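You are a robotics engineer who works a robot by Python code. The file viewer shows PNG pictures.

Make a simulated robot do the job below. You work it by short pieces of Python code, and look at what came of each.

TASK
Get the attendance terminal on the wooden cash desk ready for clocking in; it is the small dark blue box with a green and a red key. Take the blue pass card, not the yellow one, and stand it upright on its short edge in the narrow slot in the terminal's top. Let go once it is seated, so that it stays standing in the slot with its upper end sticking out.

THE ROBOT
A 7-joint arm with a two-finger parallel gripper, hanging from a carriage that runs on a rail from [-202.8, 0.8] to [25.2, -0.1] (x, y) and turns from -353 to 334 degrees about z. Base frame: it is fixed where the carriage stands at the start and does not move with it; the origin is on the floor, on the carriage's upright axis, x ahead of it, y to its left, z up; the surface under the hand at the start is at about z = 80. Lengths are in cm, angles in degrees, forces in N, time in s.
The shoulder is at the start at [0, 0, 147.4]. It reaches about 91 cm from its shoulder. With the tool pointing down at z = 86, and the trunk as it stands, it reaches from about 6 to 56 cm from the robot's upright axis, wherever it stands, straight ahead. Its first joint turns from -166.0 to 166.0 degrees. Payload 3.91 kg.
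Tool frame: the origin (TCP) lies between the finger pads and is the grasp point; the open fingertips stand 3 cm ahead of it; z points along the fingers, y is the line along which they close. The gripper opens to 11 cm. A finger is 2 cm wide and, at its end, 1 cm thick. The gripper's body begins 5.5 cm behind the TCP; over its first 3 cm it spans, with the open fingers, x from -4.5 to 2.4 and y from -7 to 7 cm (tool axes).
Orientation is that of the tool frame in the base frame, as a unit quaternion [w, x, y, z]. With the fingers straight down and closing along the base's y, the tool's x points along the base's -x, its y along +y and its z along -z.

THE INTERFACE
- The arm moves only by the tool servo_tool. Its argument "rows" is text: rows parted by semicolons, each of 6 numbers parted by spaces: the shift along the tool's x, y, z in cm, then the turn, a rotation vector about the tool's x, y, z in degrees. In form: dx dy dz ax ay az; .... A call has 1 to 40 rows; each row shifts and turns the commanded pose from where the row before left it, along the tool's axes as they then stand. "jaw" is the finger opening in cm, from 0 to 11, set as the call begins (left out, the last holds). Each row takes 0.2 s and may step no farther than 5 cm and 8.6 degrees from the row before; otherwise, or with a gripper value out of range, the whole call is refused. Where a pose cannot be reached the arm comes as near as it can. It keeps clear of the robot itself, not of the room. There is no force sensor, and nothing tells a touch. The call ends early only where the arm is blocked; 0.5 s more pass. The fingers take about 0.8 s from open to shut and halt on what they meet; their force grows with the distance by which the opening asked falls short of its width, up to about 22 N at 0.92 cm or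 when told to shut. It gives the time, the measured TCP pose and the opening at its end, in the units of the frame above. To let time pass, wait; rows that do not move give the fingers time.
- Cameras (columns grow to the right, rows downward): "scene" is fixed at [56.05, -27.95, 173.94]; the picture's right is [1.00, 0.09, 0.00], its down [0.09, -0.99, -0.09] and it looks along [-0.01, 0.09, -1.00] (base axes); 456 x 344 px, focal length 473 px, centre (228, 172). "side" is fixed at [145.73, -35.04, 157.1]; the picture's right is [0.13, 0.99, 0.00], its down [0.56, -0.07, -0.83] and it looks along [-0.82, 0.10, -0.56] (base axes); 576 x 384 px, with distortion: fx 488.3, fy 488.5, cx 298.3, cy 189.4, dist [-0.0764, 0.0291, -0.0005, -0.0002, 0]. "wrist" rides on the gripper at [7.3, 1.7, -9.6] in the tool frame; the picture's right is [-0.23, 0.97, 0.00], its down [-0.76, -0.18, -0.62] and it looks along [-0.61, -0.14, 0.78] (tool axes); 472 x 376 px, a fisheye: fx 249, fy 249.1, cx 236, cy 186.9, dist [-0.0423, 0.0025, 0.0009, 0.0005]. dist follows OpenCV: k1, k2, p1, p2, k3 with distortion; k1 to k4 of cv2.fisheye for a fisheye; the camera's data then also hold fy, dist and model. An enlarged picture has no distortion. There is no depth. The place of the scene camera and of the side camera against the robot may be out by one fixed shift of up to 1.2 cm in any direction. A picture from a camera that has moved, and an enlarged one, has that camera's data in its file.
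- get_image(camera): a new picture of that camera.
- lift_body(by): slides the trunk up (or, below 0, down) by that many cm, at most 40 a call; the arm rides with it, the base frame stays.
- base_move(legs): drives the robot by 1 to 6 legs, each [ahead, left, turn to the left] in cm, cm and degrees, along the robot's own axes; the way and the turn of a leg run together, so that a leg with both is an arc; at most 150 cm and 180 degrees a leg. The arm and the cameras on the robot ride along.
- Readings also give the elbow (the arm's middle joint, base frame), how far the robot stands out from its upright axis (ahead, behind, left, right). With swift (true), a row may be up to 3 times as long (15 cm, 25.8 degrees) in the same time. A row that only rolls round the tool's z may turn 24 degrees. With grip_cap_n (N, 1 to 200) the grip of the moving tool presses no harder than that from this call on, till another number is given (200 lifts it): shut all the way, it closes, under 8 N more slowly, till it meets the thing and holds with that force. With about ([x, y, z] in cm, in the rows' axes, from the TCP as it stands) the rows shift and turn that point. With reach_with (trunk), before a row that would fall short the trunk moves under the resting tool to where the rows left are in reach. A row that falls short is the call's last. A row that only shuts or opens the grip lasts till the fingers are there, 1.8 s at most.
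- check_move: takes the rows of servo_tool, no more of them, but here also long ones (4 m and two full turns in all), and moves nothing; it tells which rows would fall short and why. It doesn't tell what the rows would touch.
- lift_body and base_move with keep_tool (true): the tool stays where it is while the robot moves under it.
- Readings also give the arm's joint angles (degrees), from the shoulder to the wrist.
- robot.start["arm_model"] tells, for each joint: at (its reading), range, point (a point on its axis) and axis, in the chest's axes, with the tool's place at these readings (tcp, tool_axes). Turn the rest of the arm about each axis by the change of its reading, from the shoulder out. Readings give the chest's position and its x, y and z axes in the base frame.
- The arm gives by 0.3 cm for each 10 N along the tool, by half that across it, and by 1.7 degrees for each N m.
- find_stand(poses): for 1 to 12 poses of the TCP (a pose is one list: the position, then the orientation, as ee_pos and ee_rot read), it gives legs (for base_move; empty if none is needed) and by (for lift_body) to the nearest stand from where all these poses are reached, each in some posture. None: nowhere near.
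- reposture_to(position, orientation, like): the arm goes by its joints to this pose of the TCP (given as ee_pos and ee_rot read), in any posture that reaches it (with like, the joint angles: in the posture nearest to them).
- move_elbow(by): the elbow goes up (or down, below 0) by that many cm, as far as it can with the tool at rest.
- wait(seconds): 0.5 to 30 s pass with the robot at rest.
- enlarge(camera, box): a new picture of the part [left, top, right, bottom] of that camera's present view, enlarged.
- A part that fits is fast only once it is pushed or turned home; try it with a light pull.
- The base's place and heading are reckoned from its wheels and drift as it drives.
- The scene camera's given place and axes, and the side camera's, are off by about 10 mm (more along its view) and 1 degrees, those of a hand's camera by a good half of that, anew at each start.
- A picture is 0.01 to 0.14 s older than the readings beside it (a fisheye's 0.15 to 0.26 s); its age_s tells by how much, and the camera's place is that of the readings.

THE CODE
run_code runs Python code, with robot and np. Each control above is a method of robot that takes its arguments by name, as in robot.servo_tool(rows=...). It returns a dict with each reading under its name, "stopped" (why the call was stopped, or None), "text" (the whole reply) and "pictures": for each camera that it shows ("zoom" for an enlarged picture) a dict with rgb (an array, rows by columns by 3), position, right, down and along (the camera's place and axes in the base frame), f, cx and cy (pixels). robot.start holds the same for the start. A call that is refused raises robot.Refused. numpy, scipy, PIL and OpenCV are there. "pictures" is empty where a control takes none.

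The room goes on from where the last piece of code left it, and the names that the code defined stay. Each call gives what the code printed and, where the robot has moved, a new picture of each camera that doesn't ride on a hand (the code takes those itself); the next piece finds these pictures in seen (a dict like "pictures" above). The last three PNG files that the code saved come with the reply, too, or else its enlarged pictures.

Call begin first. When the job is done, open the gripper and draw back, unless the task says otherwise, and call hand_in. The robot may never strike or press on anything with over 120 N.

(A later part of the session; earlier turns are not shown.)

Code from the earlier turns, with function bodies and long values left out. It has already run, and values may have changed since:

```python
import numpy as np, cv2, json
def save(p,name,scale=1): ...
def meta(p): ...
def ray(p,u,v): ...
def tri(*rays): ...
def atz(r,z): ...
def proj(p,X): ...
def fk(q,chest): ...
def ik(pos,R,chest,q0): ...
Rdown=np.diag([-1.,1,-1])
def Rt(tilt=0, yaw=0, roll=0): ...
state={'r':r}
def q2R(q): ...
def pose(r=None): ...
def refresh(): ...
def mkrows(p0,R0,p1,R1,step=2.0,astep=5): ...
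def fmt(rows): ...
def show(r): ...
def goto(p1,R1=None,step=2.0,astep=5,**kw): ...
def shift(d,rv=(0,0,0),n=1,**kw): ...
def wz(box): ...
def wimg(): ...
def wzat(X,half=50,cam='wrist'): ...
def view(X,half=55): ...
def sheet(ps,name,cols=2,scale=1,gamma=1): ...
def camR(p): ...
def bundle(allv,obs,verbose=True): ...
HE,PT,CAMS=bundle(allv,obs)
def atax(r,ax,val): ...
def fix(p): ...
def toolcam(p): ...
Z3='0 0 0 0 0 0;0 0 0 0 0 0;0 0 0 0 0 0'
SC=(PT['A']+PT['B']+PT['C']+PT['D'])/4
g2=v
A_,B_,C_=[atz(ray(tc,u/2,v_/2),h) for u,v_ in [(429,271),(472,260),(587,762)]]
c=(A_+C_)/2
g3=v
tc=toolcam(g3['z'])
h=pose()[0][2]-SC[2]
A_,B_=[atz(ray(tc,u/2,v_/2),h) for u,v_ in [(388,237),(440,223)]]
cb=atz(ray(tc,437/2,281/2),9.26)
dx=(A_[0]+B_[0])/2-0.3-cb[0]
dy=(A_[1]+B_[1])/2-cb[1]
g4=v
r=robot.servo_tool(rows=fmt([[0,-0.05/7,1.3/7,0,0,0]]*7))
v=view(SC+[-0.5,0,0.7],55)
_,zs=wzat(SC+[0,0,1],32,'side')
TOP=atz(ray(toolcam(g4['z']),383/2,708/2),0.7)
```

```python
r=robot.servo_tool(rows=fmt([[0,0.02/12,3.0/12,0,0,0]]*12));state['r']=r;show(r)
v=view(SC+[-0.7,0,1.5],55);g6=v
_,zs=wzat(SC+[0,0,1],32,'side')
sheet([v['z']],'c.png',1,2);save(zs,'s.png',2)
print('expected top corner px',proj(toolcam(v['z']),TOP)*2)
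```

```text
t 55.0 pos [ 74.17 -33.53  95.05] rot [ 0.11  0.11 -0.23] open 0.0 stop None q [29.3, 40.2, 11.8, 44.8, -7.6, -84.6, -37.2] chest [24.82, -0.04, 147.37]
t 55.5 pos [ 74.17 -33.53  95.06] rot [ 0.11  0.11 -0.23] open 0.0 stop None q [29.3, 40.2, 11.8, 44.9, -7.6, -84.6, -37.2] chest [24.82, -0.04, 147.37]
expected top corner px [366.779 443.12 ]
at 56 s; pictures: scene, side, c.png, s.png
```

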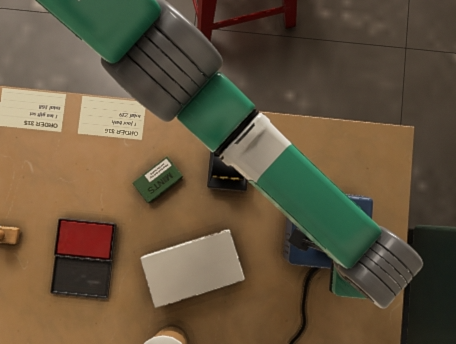

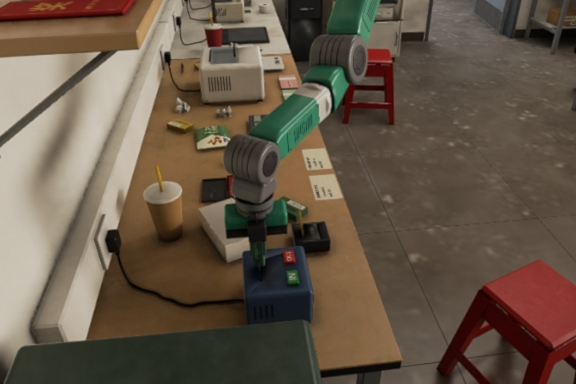

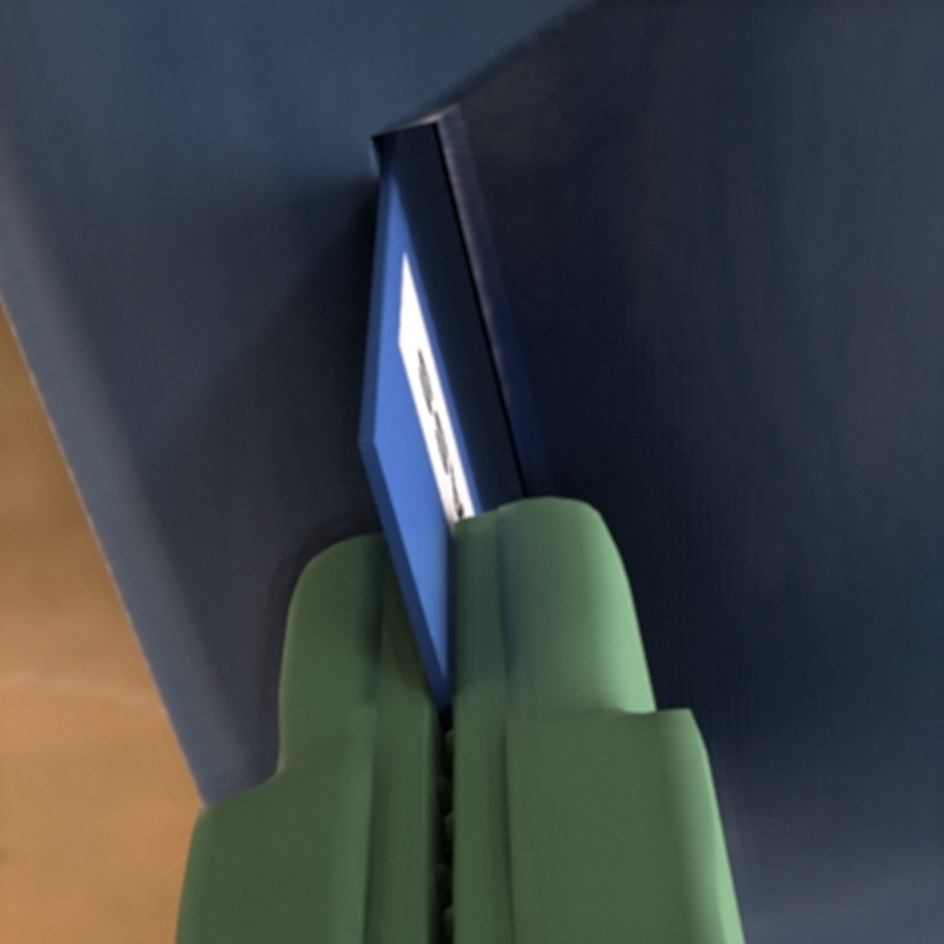

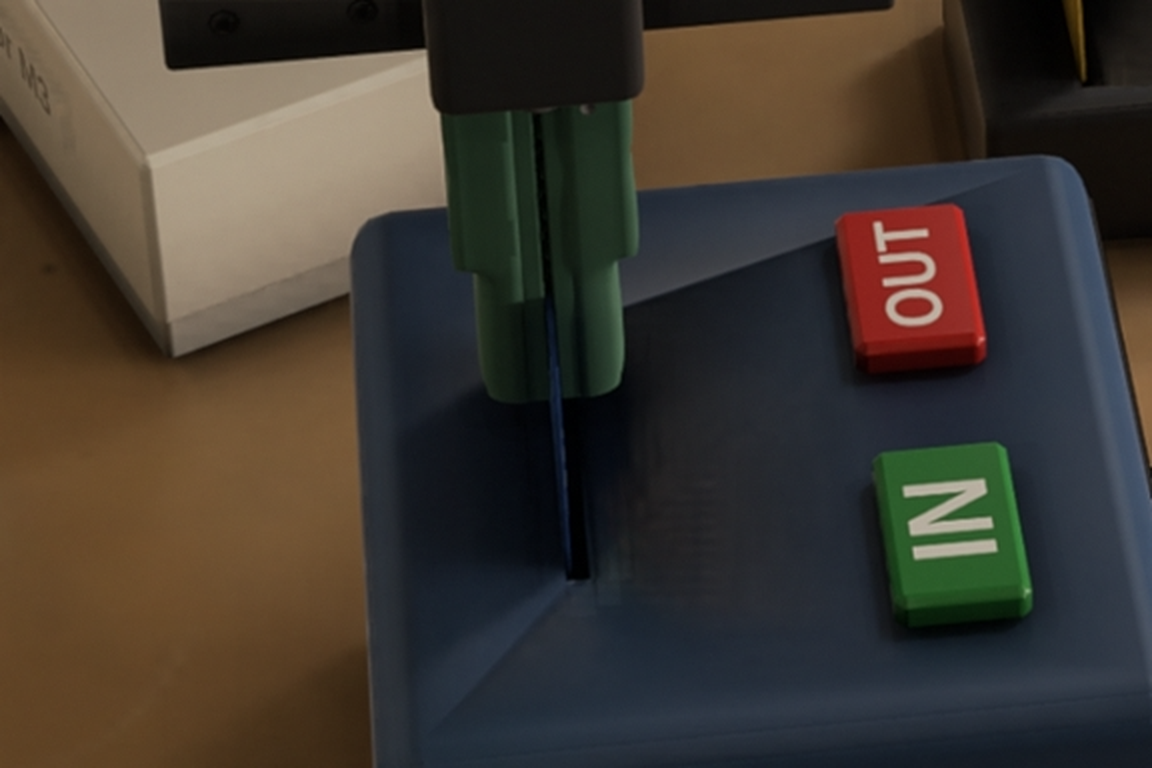

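```python
BOX=[185,105,285,205]
pics=[wz(BOX)]
r=robot.servo_tool(rows=fmt([[0,0.15/3,0.3/3,0,0,0]]*3),grip_cap_n=8);state['r']=r;show(r)
r=robot.wait(seconds=0.5);state['r']=r;pics.append(wz(BOX))
for i in range(2):
    r=robot.servo_tool(rows=fmt([[0,0.01/3,0.25/3,0,0,0]]*3));state['r']=r;show(r)
    r=robot.wait(seconds=0.5);state['r']=r;pics.append(wz(BOX))
out=[]
for p in pics:
    a=p['rgb'].copy();u,v_=proj(toolcam(p),TOP);cv2.circle(a,(int(round(u)),int(round(v_))),1,(255,255,0),-1);out.append({'rgb':a[:,100:372]})
sheet(out,'c.png',4,1.7)
_,zs=wzat(SC+[0,0,1],32,'side');save(zs,'s.png',2)
```

```text
t 56.5 pos [ 74.   -33.25  94.82] rot [ 0.11  0.11 -0.23] open 0.0 stop None q [29.1, 40.0, 11.8, 44.9, -7.6, -84.4, -37.0] chest [24.82, -0.04, 147.37]
t 57.7 pos [ 74.01 -33.29  94.8 ] rot [ 0.11  0.11 -0.23] open 0.0 stop None q [29.2, 40.1, 11.8, 44.6, -7.5, -84.3, -37.1] chest [24.82, -0.05, 147.39]
t 58.9 pos [ 74.13 -33.36  94.85] rot [ 0.11  0.11 -0.23] open 0.0 stop None q [29.2, 40.1, 11.8, 44.5, -7.5, -84.2, -37.1] chest [24.83, -0.06, 147.38]
at 59 s; pictures: scene, side, c.png, s.png
```

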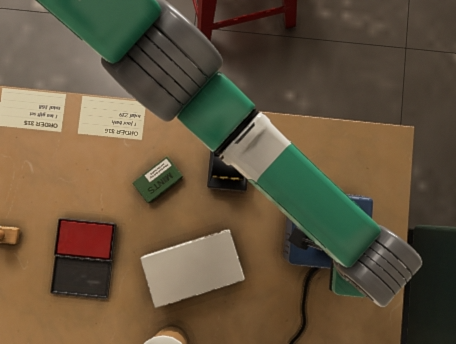

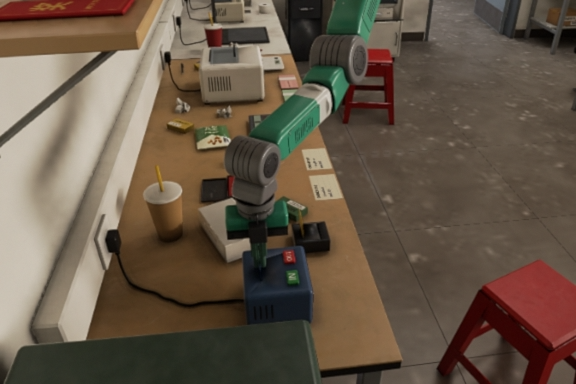

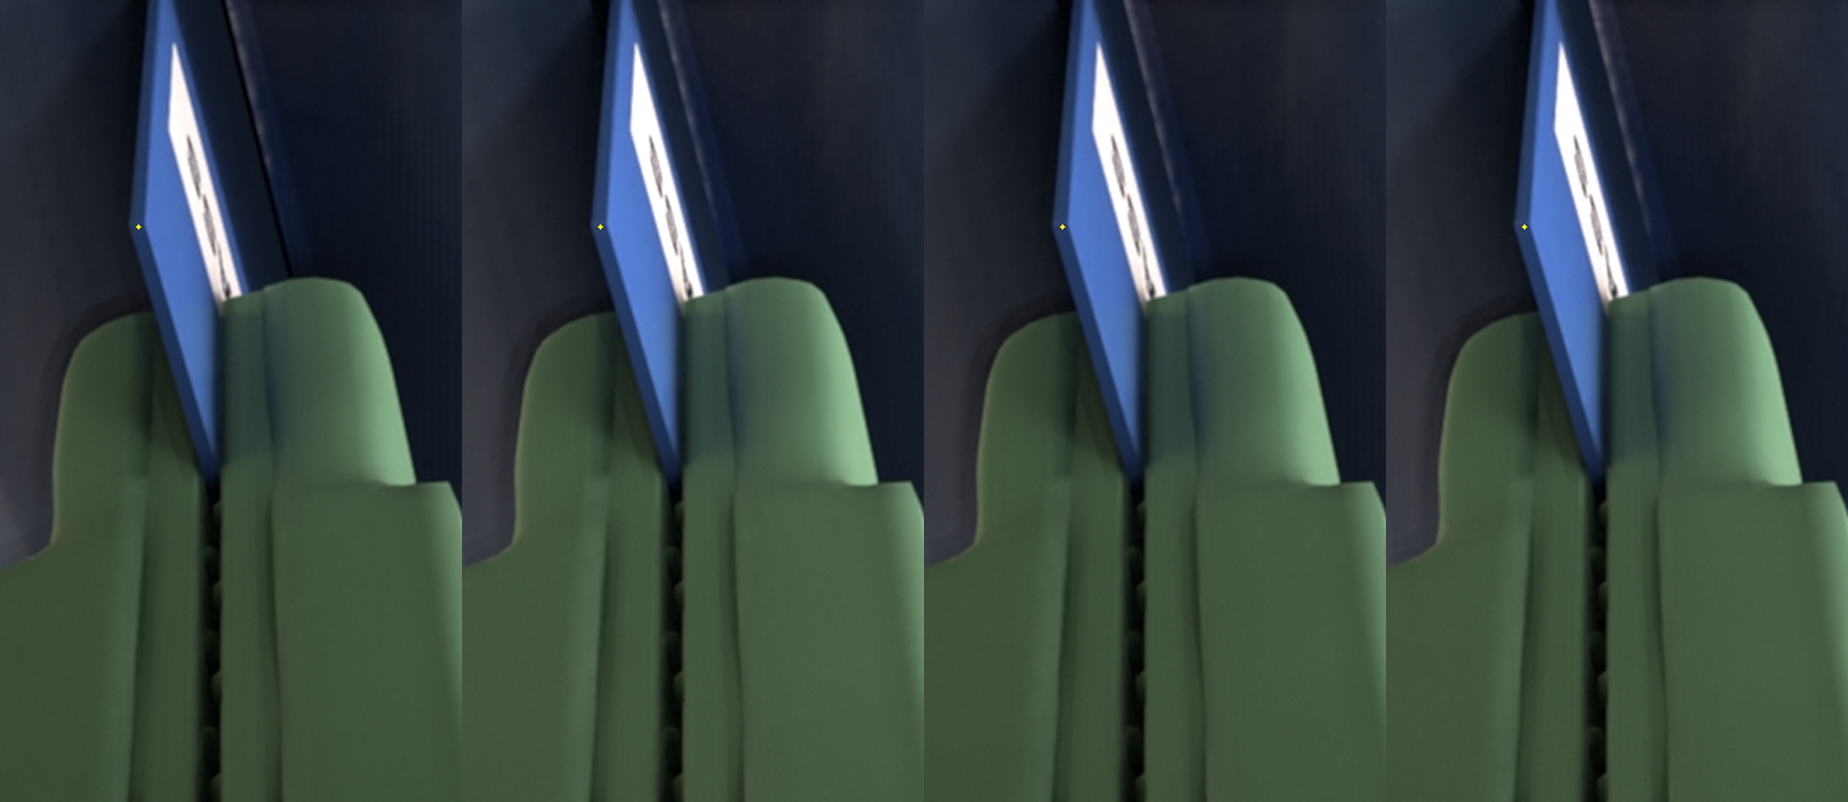

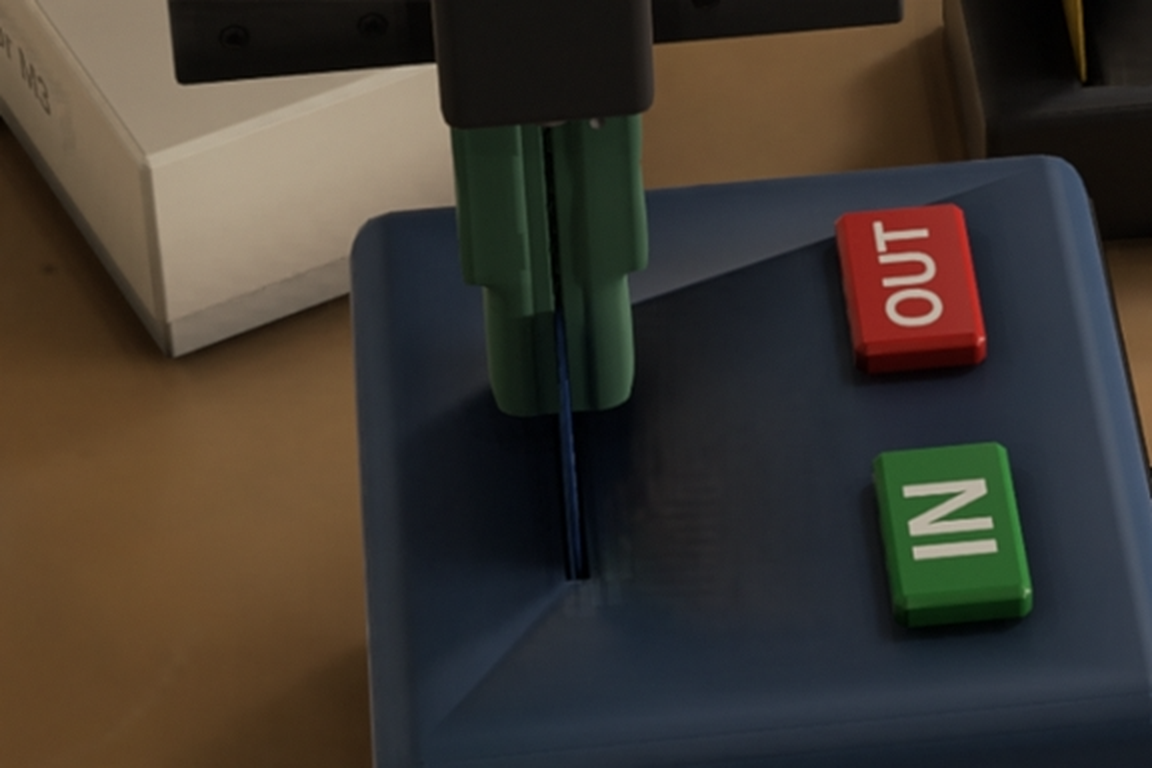

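```python
r=robot.servo_tool(rows=fmt([[0,0,-0.1/2,0,0,0]]*2));state['r']=r;show(r)
r=robot.servo_tool(rows=Z3+';'+Z3,jaw=2.5);state['r']=r;show(r)
v=view(SC+[-0.3,0,2.5],70)
_,zs=wzat(SC+[0,0,1],32,'side')
sheet([v['z']],'c.png',1,2);save(zs,'s.png',2)
```

```text
t 59.9 pos [ 74.15 -33.37  94.86] rot [ 0.23  0.   -0.34] open 0.0 stop None q [29.2, 40.1, 11.8, 44.5, -7.5, -84.2, -37.1] chest [24.84, -0.06, 147.37]
t 61.5 pos [ 74.19 -33.44  94.45] rot [ 0.11  0.57 -0.23] open 2.5 stop None q [29.3, 40.7, 11.6, 42.9, -7.8, -83.5, -36.8] chest [24.82, -0.04, 147.37]
t 62.0 pos [ 74.2  -33.44  94.45] rot [ 0.11  0.57 -0.23] open 2.5 stop None q [29.3, 40.7, 11.6, 42.9, -7.8, -83.5, -36.8] chest [24.82, -0.04, 147.37]
at 62 s; pictures: scene, side, c.png, s.png
```

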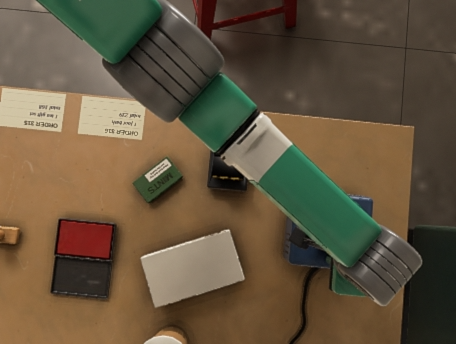

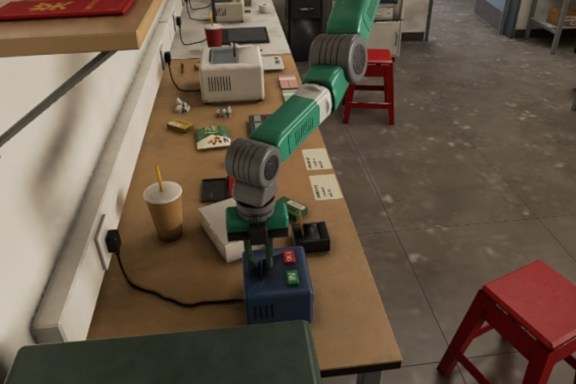

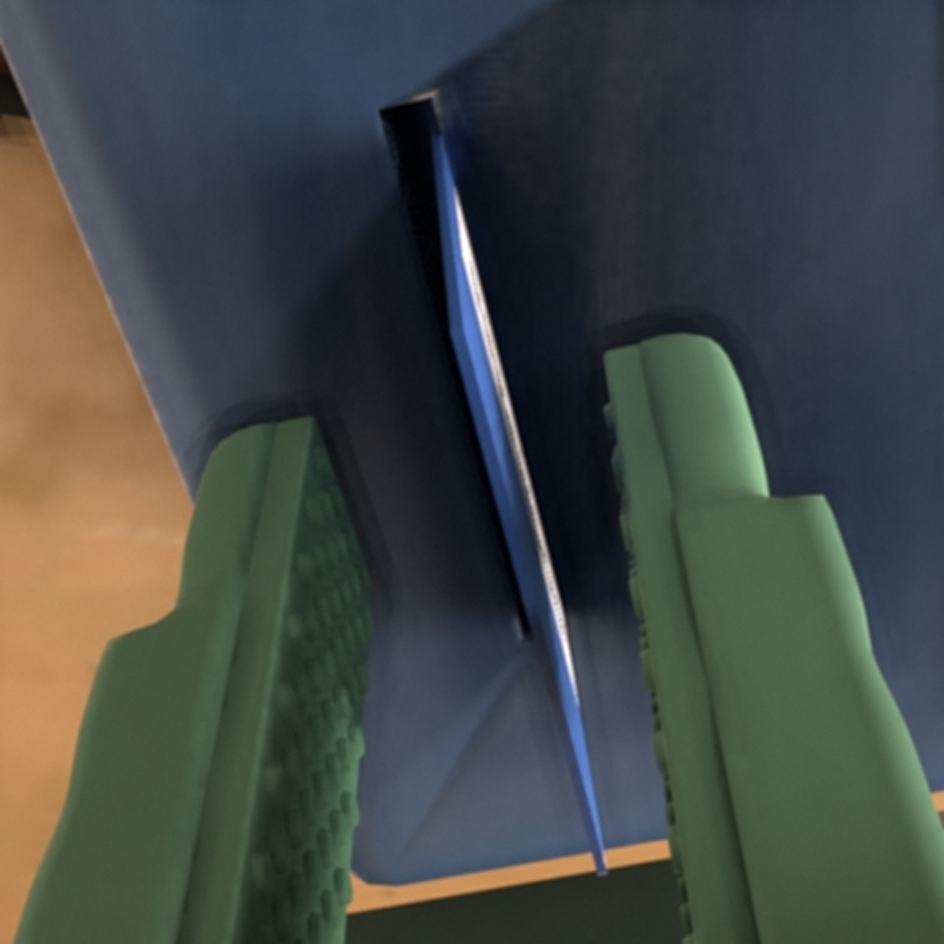

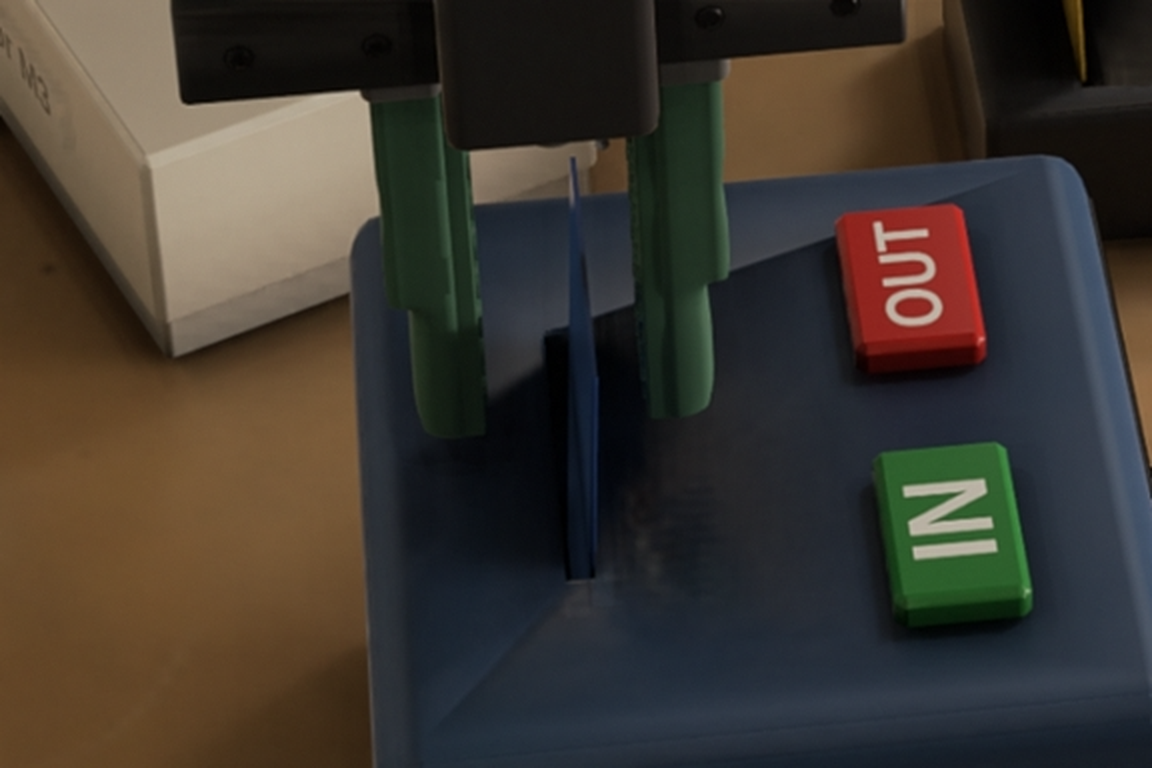

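```python
shift([0,0.1,7],n=9)
goto([73,-31,103],Rdown,jaw=11,grip_cap_n=200)
f1=view(SC+[0,0,2],60)
goto([73,-29,103],Rt(0,-70),astep=8)
f2=view(SC+[0,0,2],60)
sheet([f1['z'],f2['z']],'c.png',2,2,0.8)
_,zs=wzat(SC+[0,0,1],32,'side');save(zs,'s.png',2)
```

```text
t 64.1 pos [ 74.06 -33.12 101.36] rot [ 0.11  0.46 -0.23] open 2.5 stop None q [27.9, 38.2, 11.5, 58.9, -7.3, -96.8, -37.4] chest [24.82, -0.04, 147.37]
t 65.2 pos [ 72.96 -31.06 102.96] rot [ 0.11 -0.23 -0.11] open 10.95 stop None q [25.9, 34.1, 11.6, 68.6, -6.6, -101.9, -36.6] chest [24.82, -0.04, 147.37]
t 65.7 pos [ 72.96 -31.06 102.96] rot [ 0.11 -0.11 -0.11] open 10.95 stop None q [25.9, 34.1, 11.6, 68.5, -6.6, -101.9, -36.6] chest [24.82, -0.04, 147.37]
t 67.9 pos [ 73.09 -28.93 102.95] rot [ -0.12  -0.24 -70.05] open 10.95 stop None q [15.6, 33.4, 25.0, 71.8, -13.9, -102.2, 30.3] chest [24.82, -0.04, 147.37]
t 68.4 pos [ 73.08 -28.95 102.96] rot [ -0.24  -0.24 -69.89] open 10.95 stop None q [15.6, 33.4, 24.9, 71.8, -13.8, -102.2, 30.1] chest [24.82, -0.04, 147.37]
at 68 s; pictures: scene, side, c.png, s.png
```

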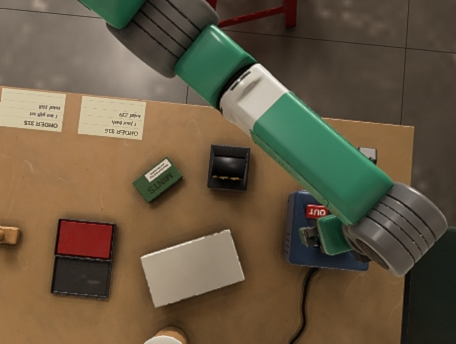

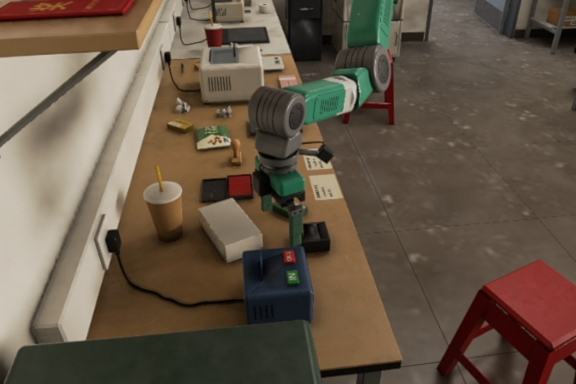

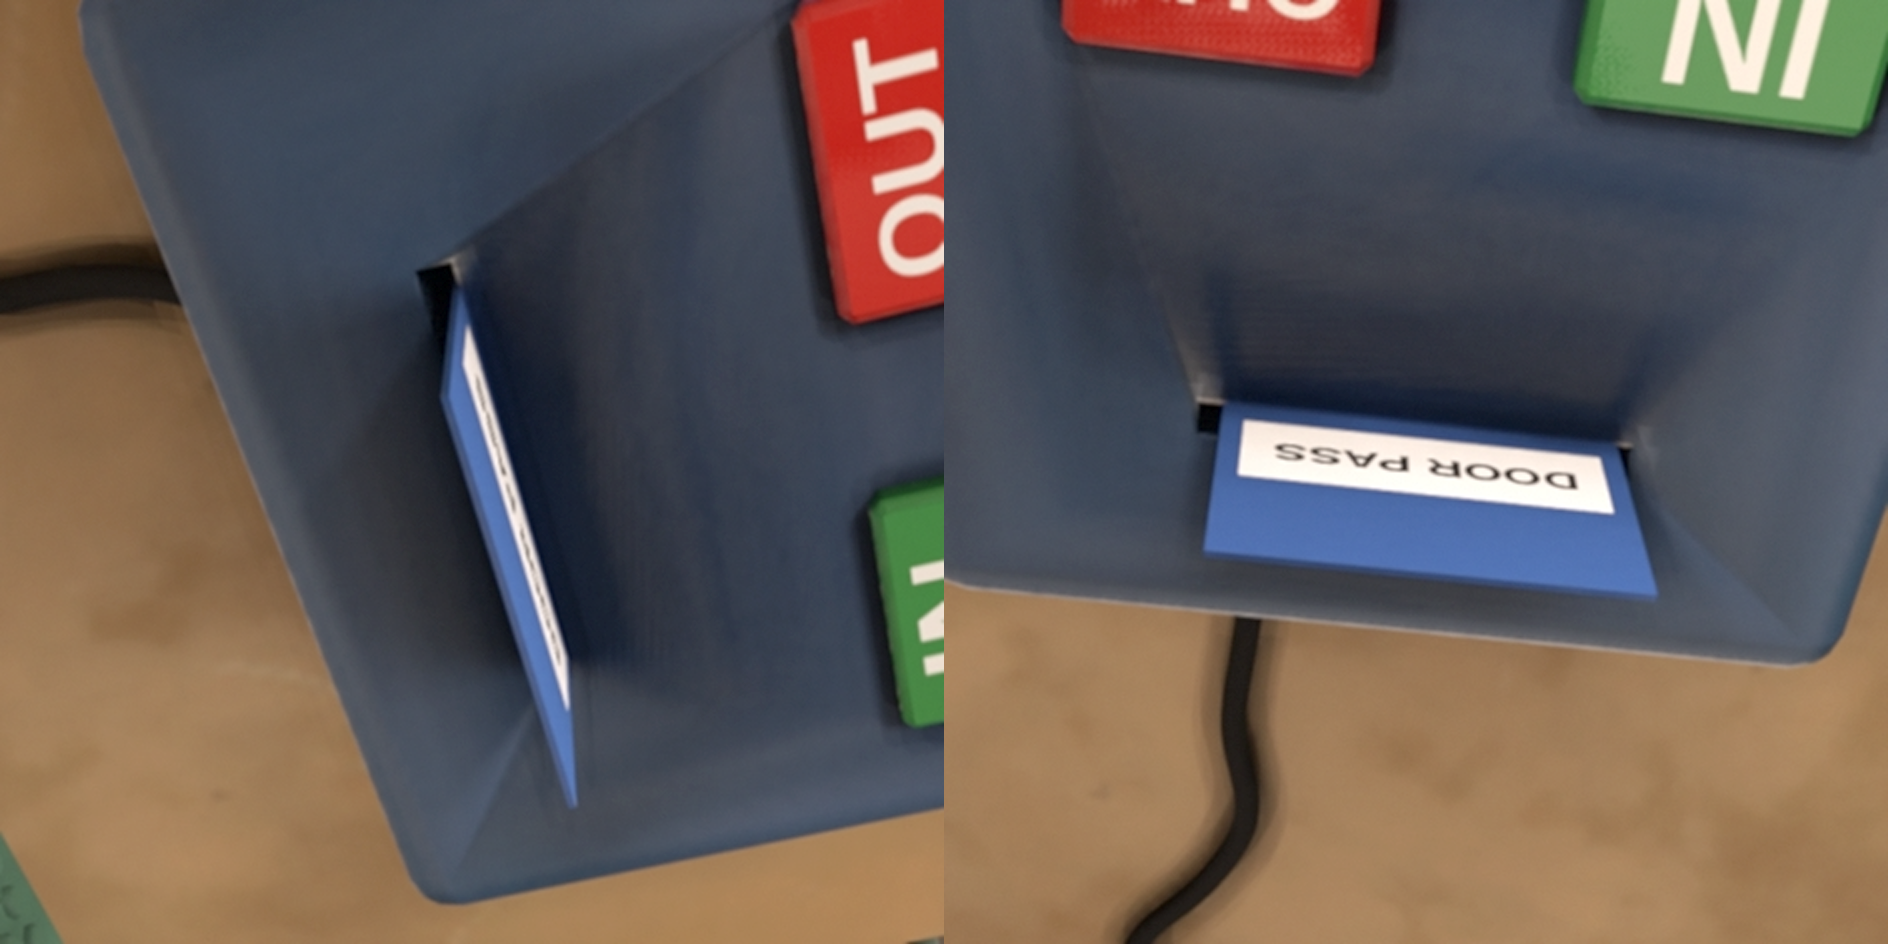

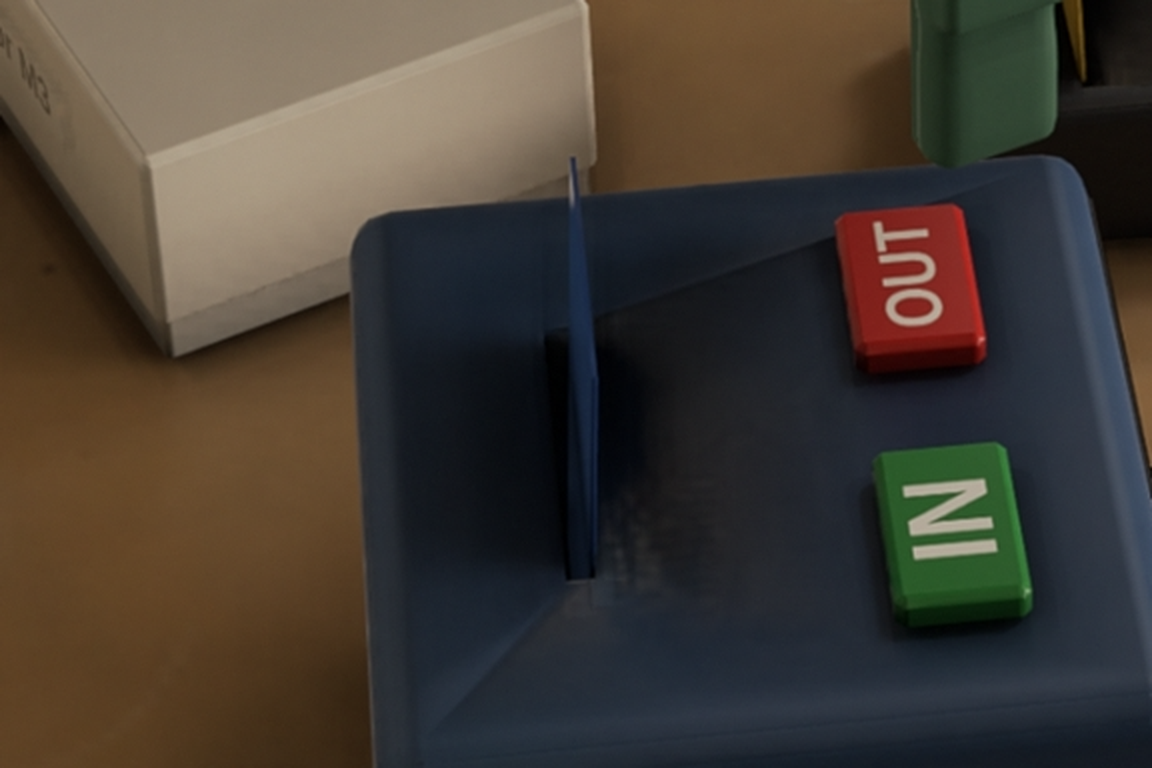

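```python
c1,c2=fix(f1['z']),fix(f2['z'])
Pn=tri(ray(c1,445/2,400/2),ray(c2,(1204-944)/2,552/2));Qn=tri(ray(c1,574/2,805/2),ray(c2,(1656-944)/2,596/2))
An=tri(ray(c1,417/2,271/2),ray(c2,(1197-944)/2,432/2))
print(Pn,Qn,An,'sticks out',Pn[0][2]-An[0][2],Qn[0][2]-An[0][2],'lean',np.degrees(np.arctan2((Pn[0][1]+Qn[0][1])/2-(An[0][1]+0.43),4.1)))
goto([72,-14,105],Rdown,astep=8)
r=robot.wait(seconds=3);state['r']=r;show(r)
save(robot.enlarge(camera='scene',box=[190,130,390,290])['pictures']['zoom'],'a.png',2)
save(robot.enlarge(camera='side',box=[220,190,370,330])['pictures']['zoom'],'s.png',2)
```

```text
(array([ 71.548, -32.974,  93.938]), [0.028100527683320154, 0.028100527683347674]) (array([ 76.942, -32.954,  93.915]), [0.0025120279930561005, 0.002512027993093223]) (array([ 71.2  , -33.609,  89.84 ]), [0.0031133655113172788, 0.003113365511279403]) sticks out 4.097431033498793 4.075000824254531 lean 3.0012982968570805
t 70.9 pos [ 72.09 -13.76 104.78] rot [0.34 0.23 0.11] open 10.95 stop None q [8.9, 21.0, 9.7, 92.1, -3.6, -113.0, -19.4] chest [24.82, -0.04, 147.37]
t 73.9 pos [ 72.09 -13.79 104.79] rot [0.34 0.23 0.  ] open 10.95 stop None q [9.0, 21.0, 9.8, 92.1, -3.6, -113.1, -19.3] chest [24.82, -0.04, 147.37]
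at 74 s; pictures: scene, side, a.png, s.png
```

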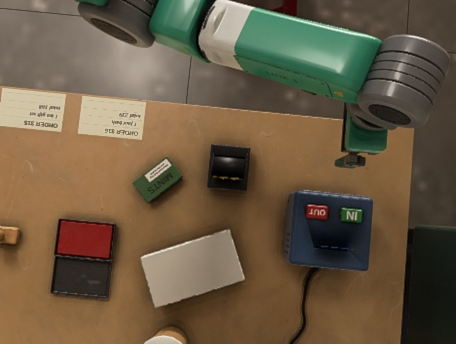

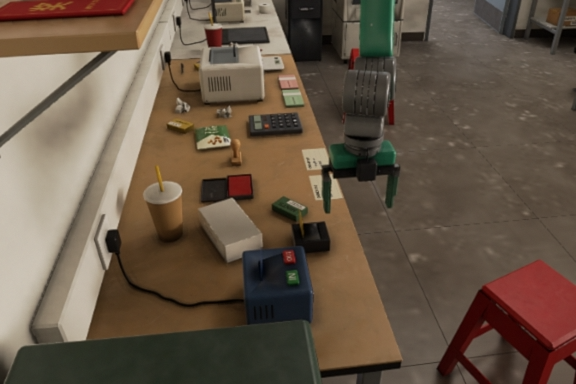

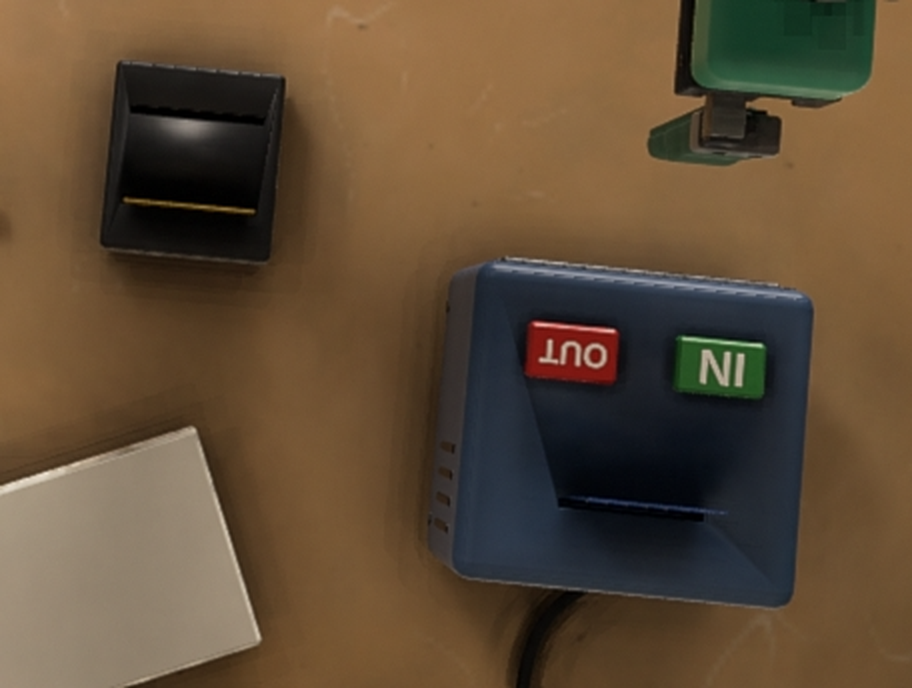

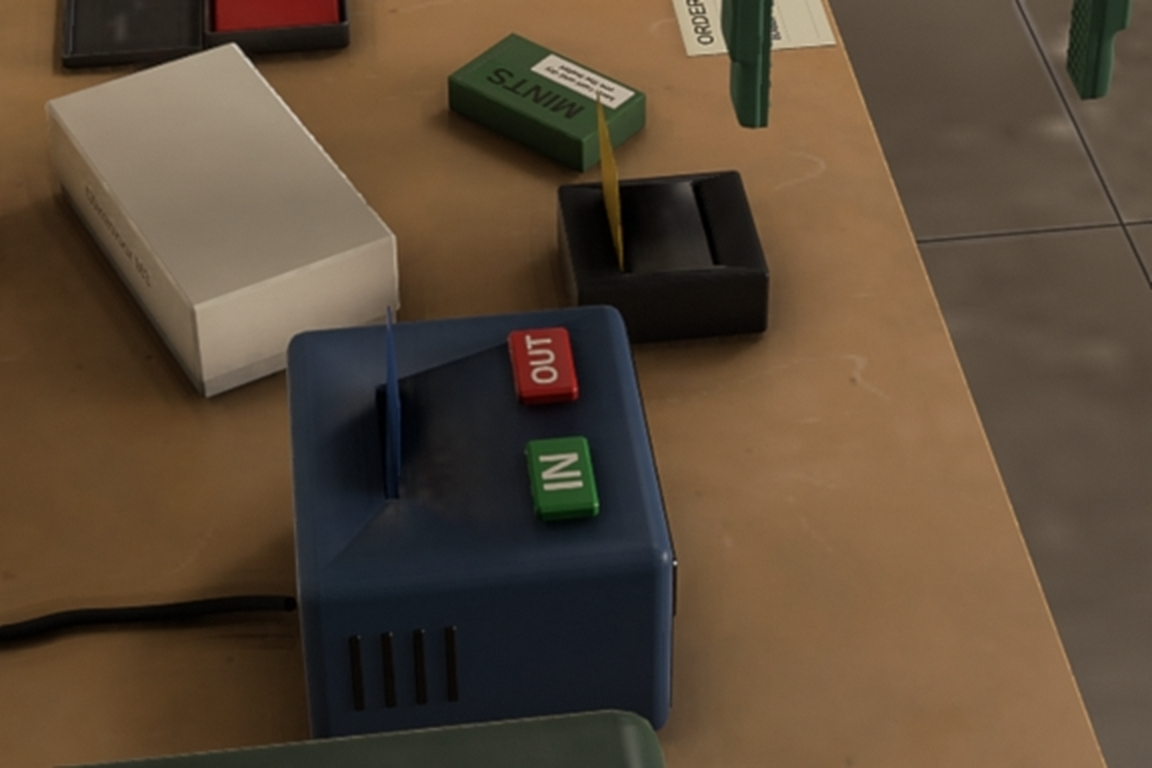

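Request:
hand_in()

```text
Handed in.
```

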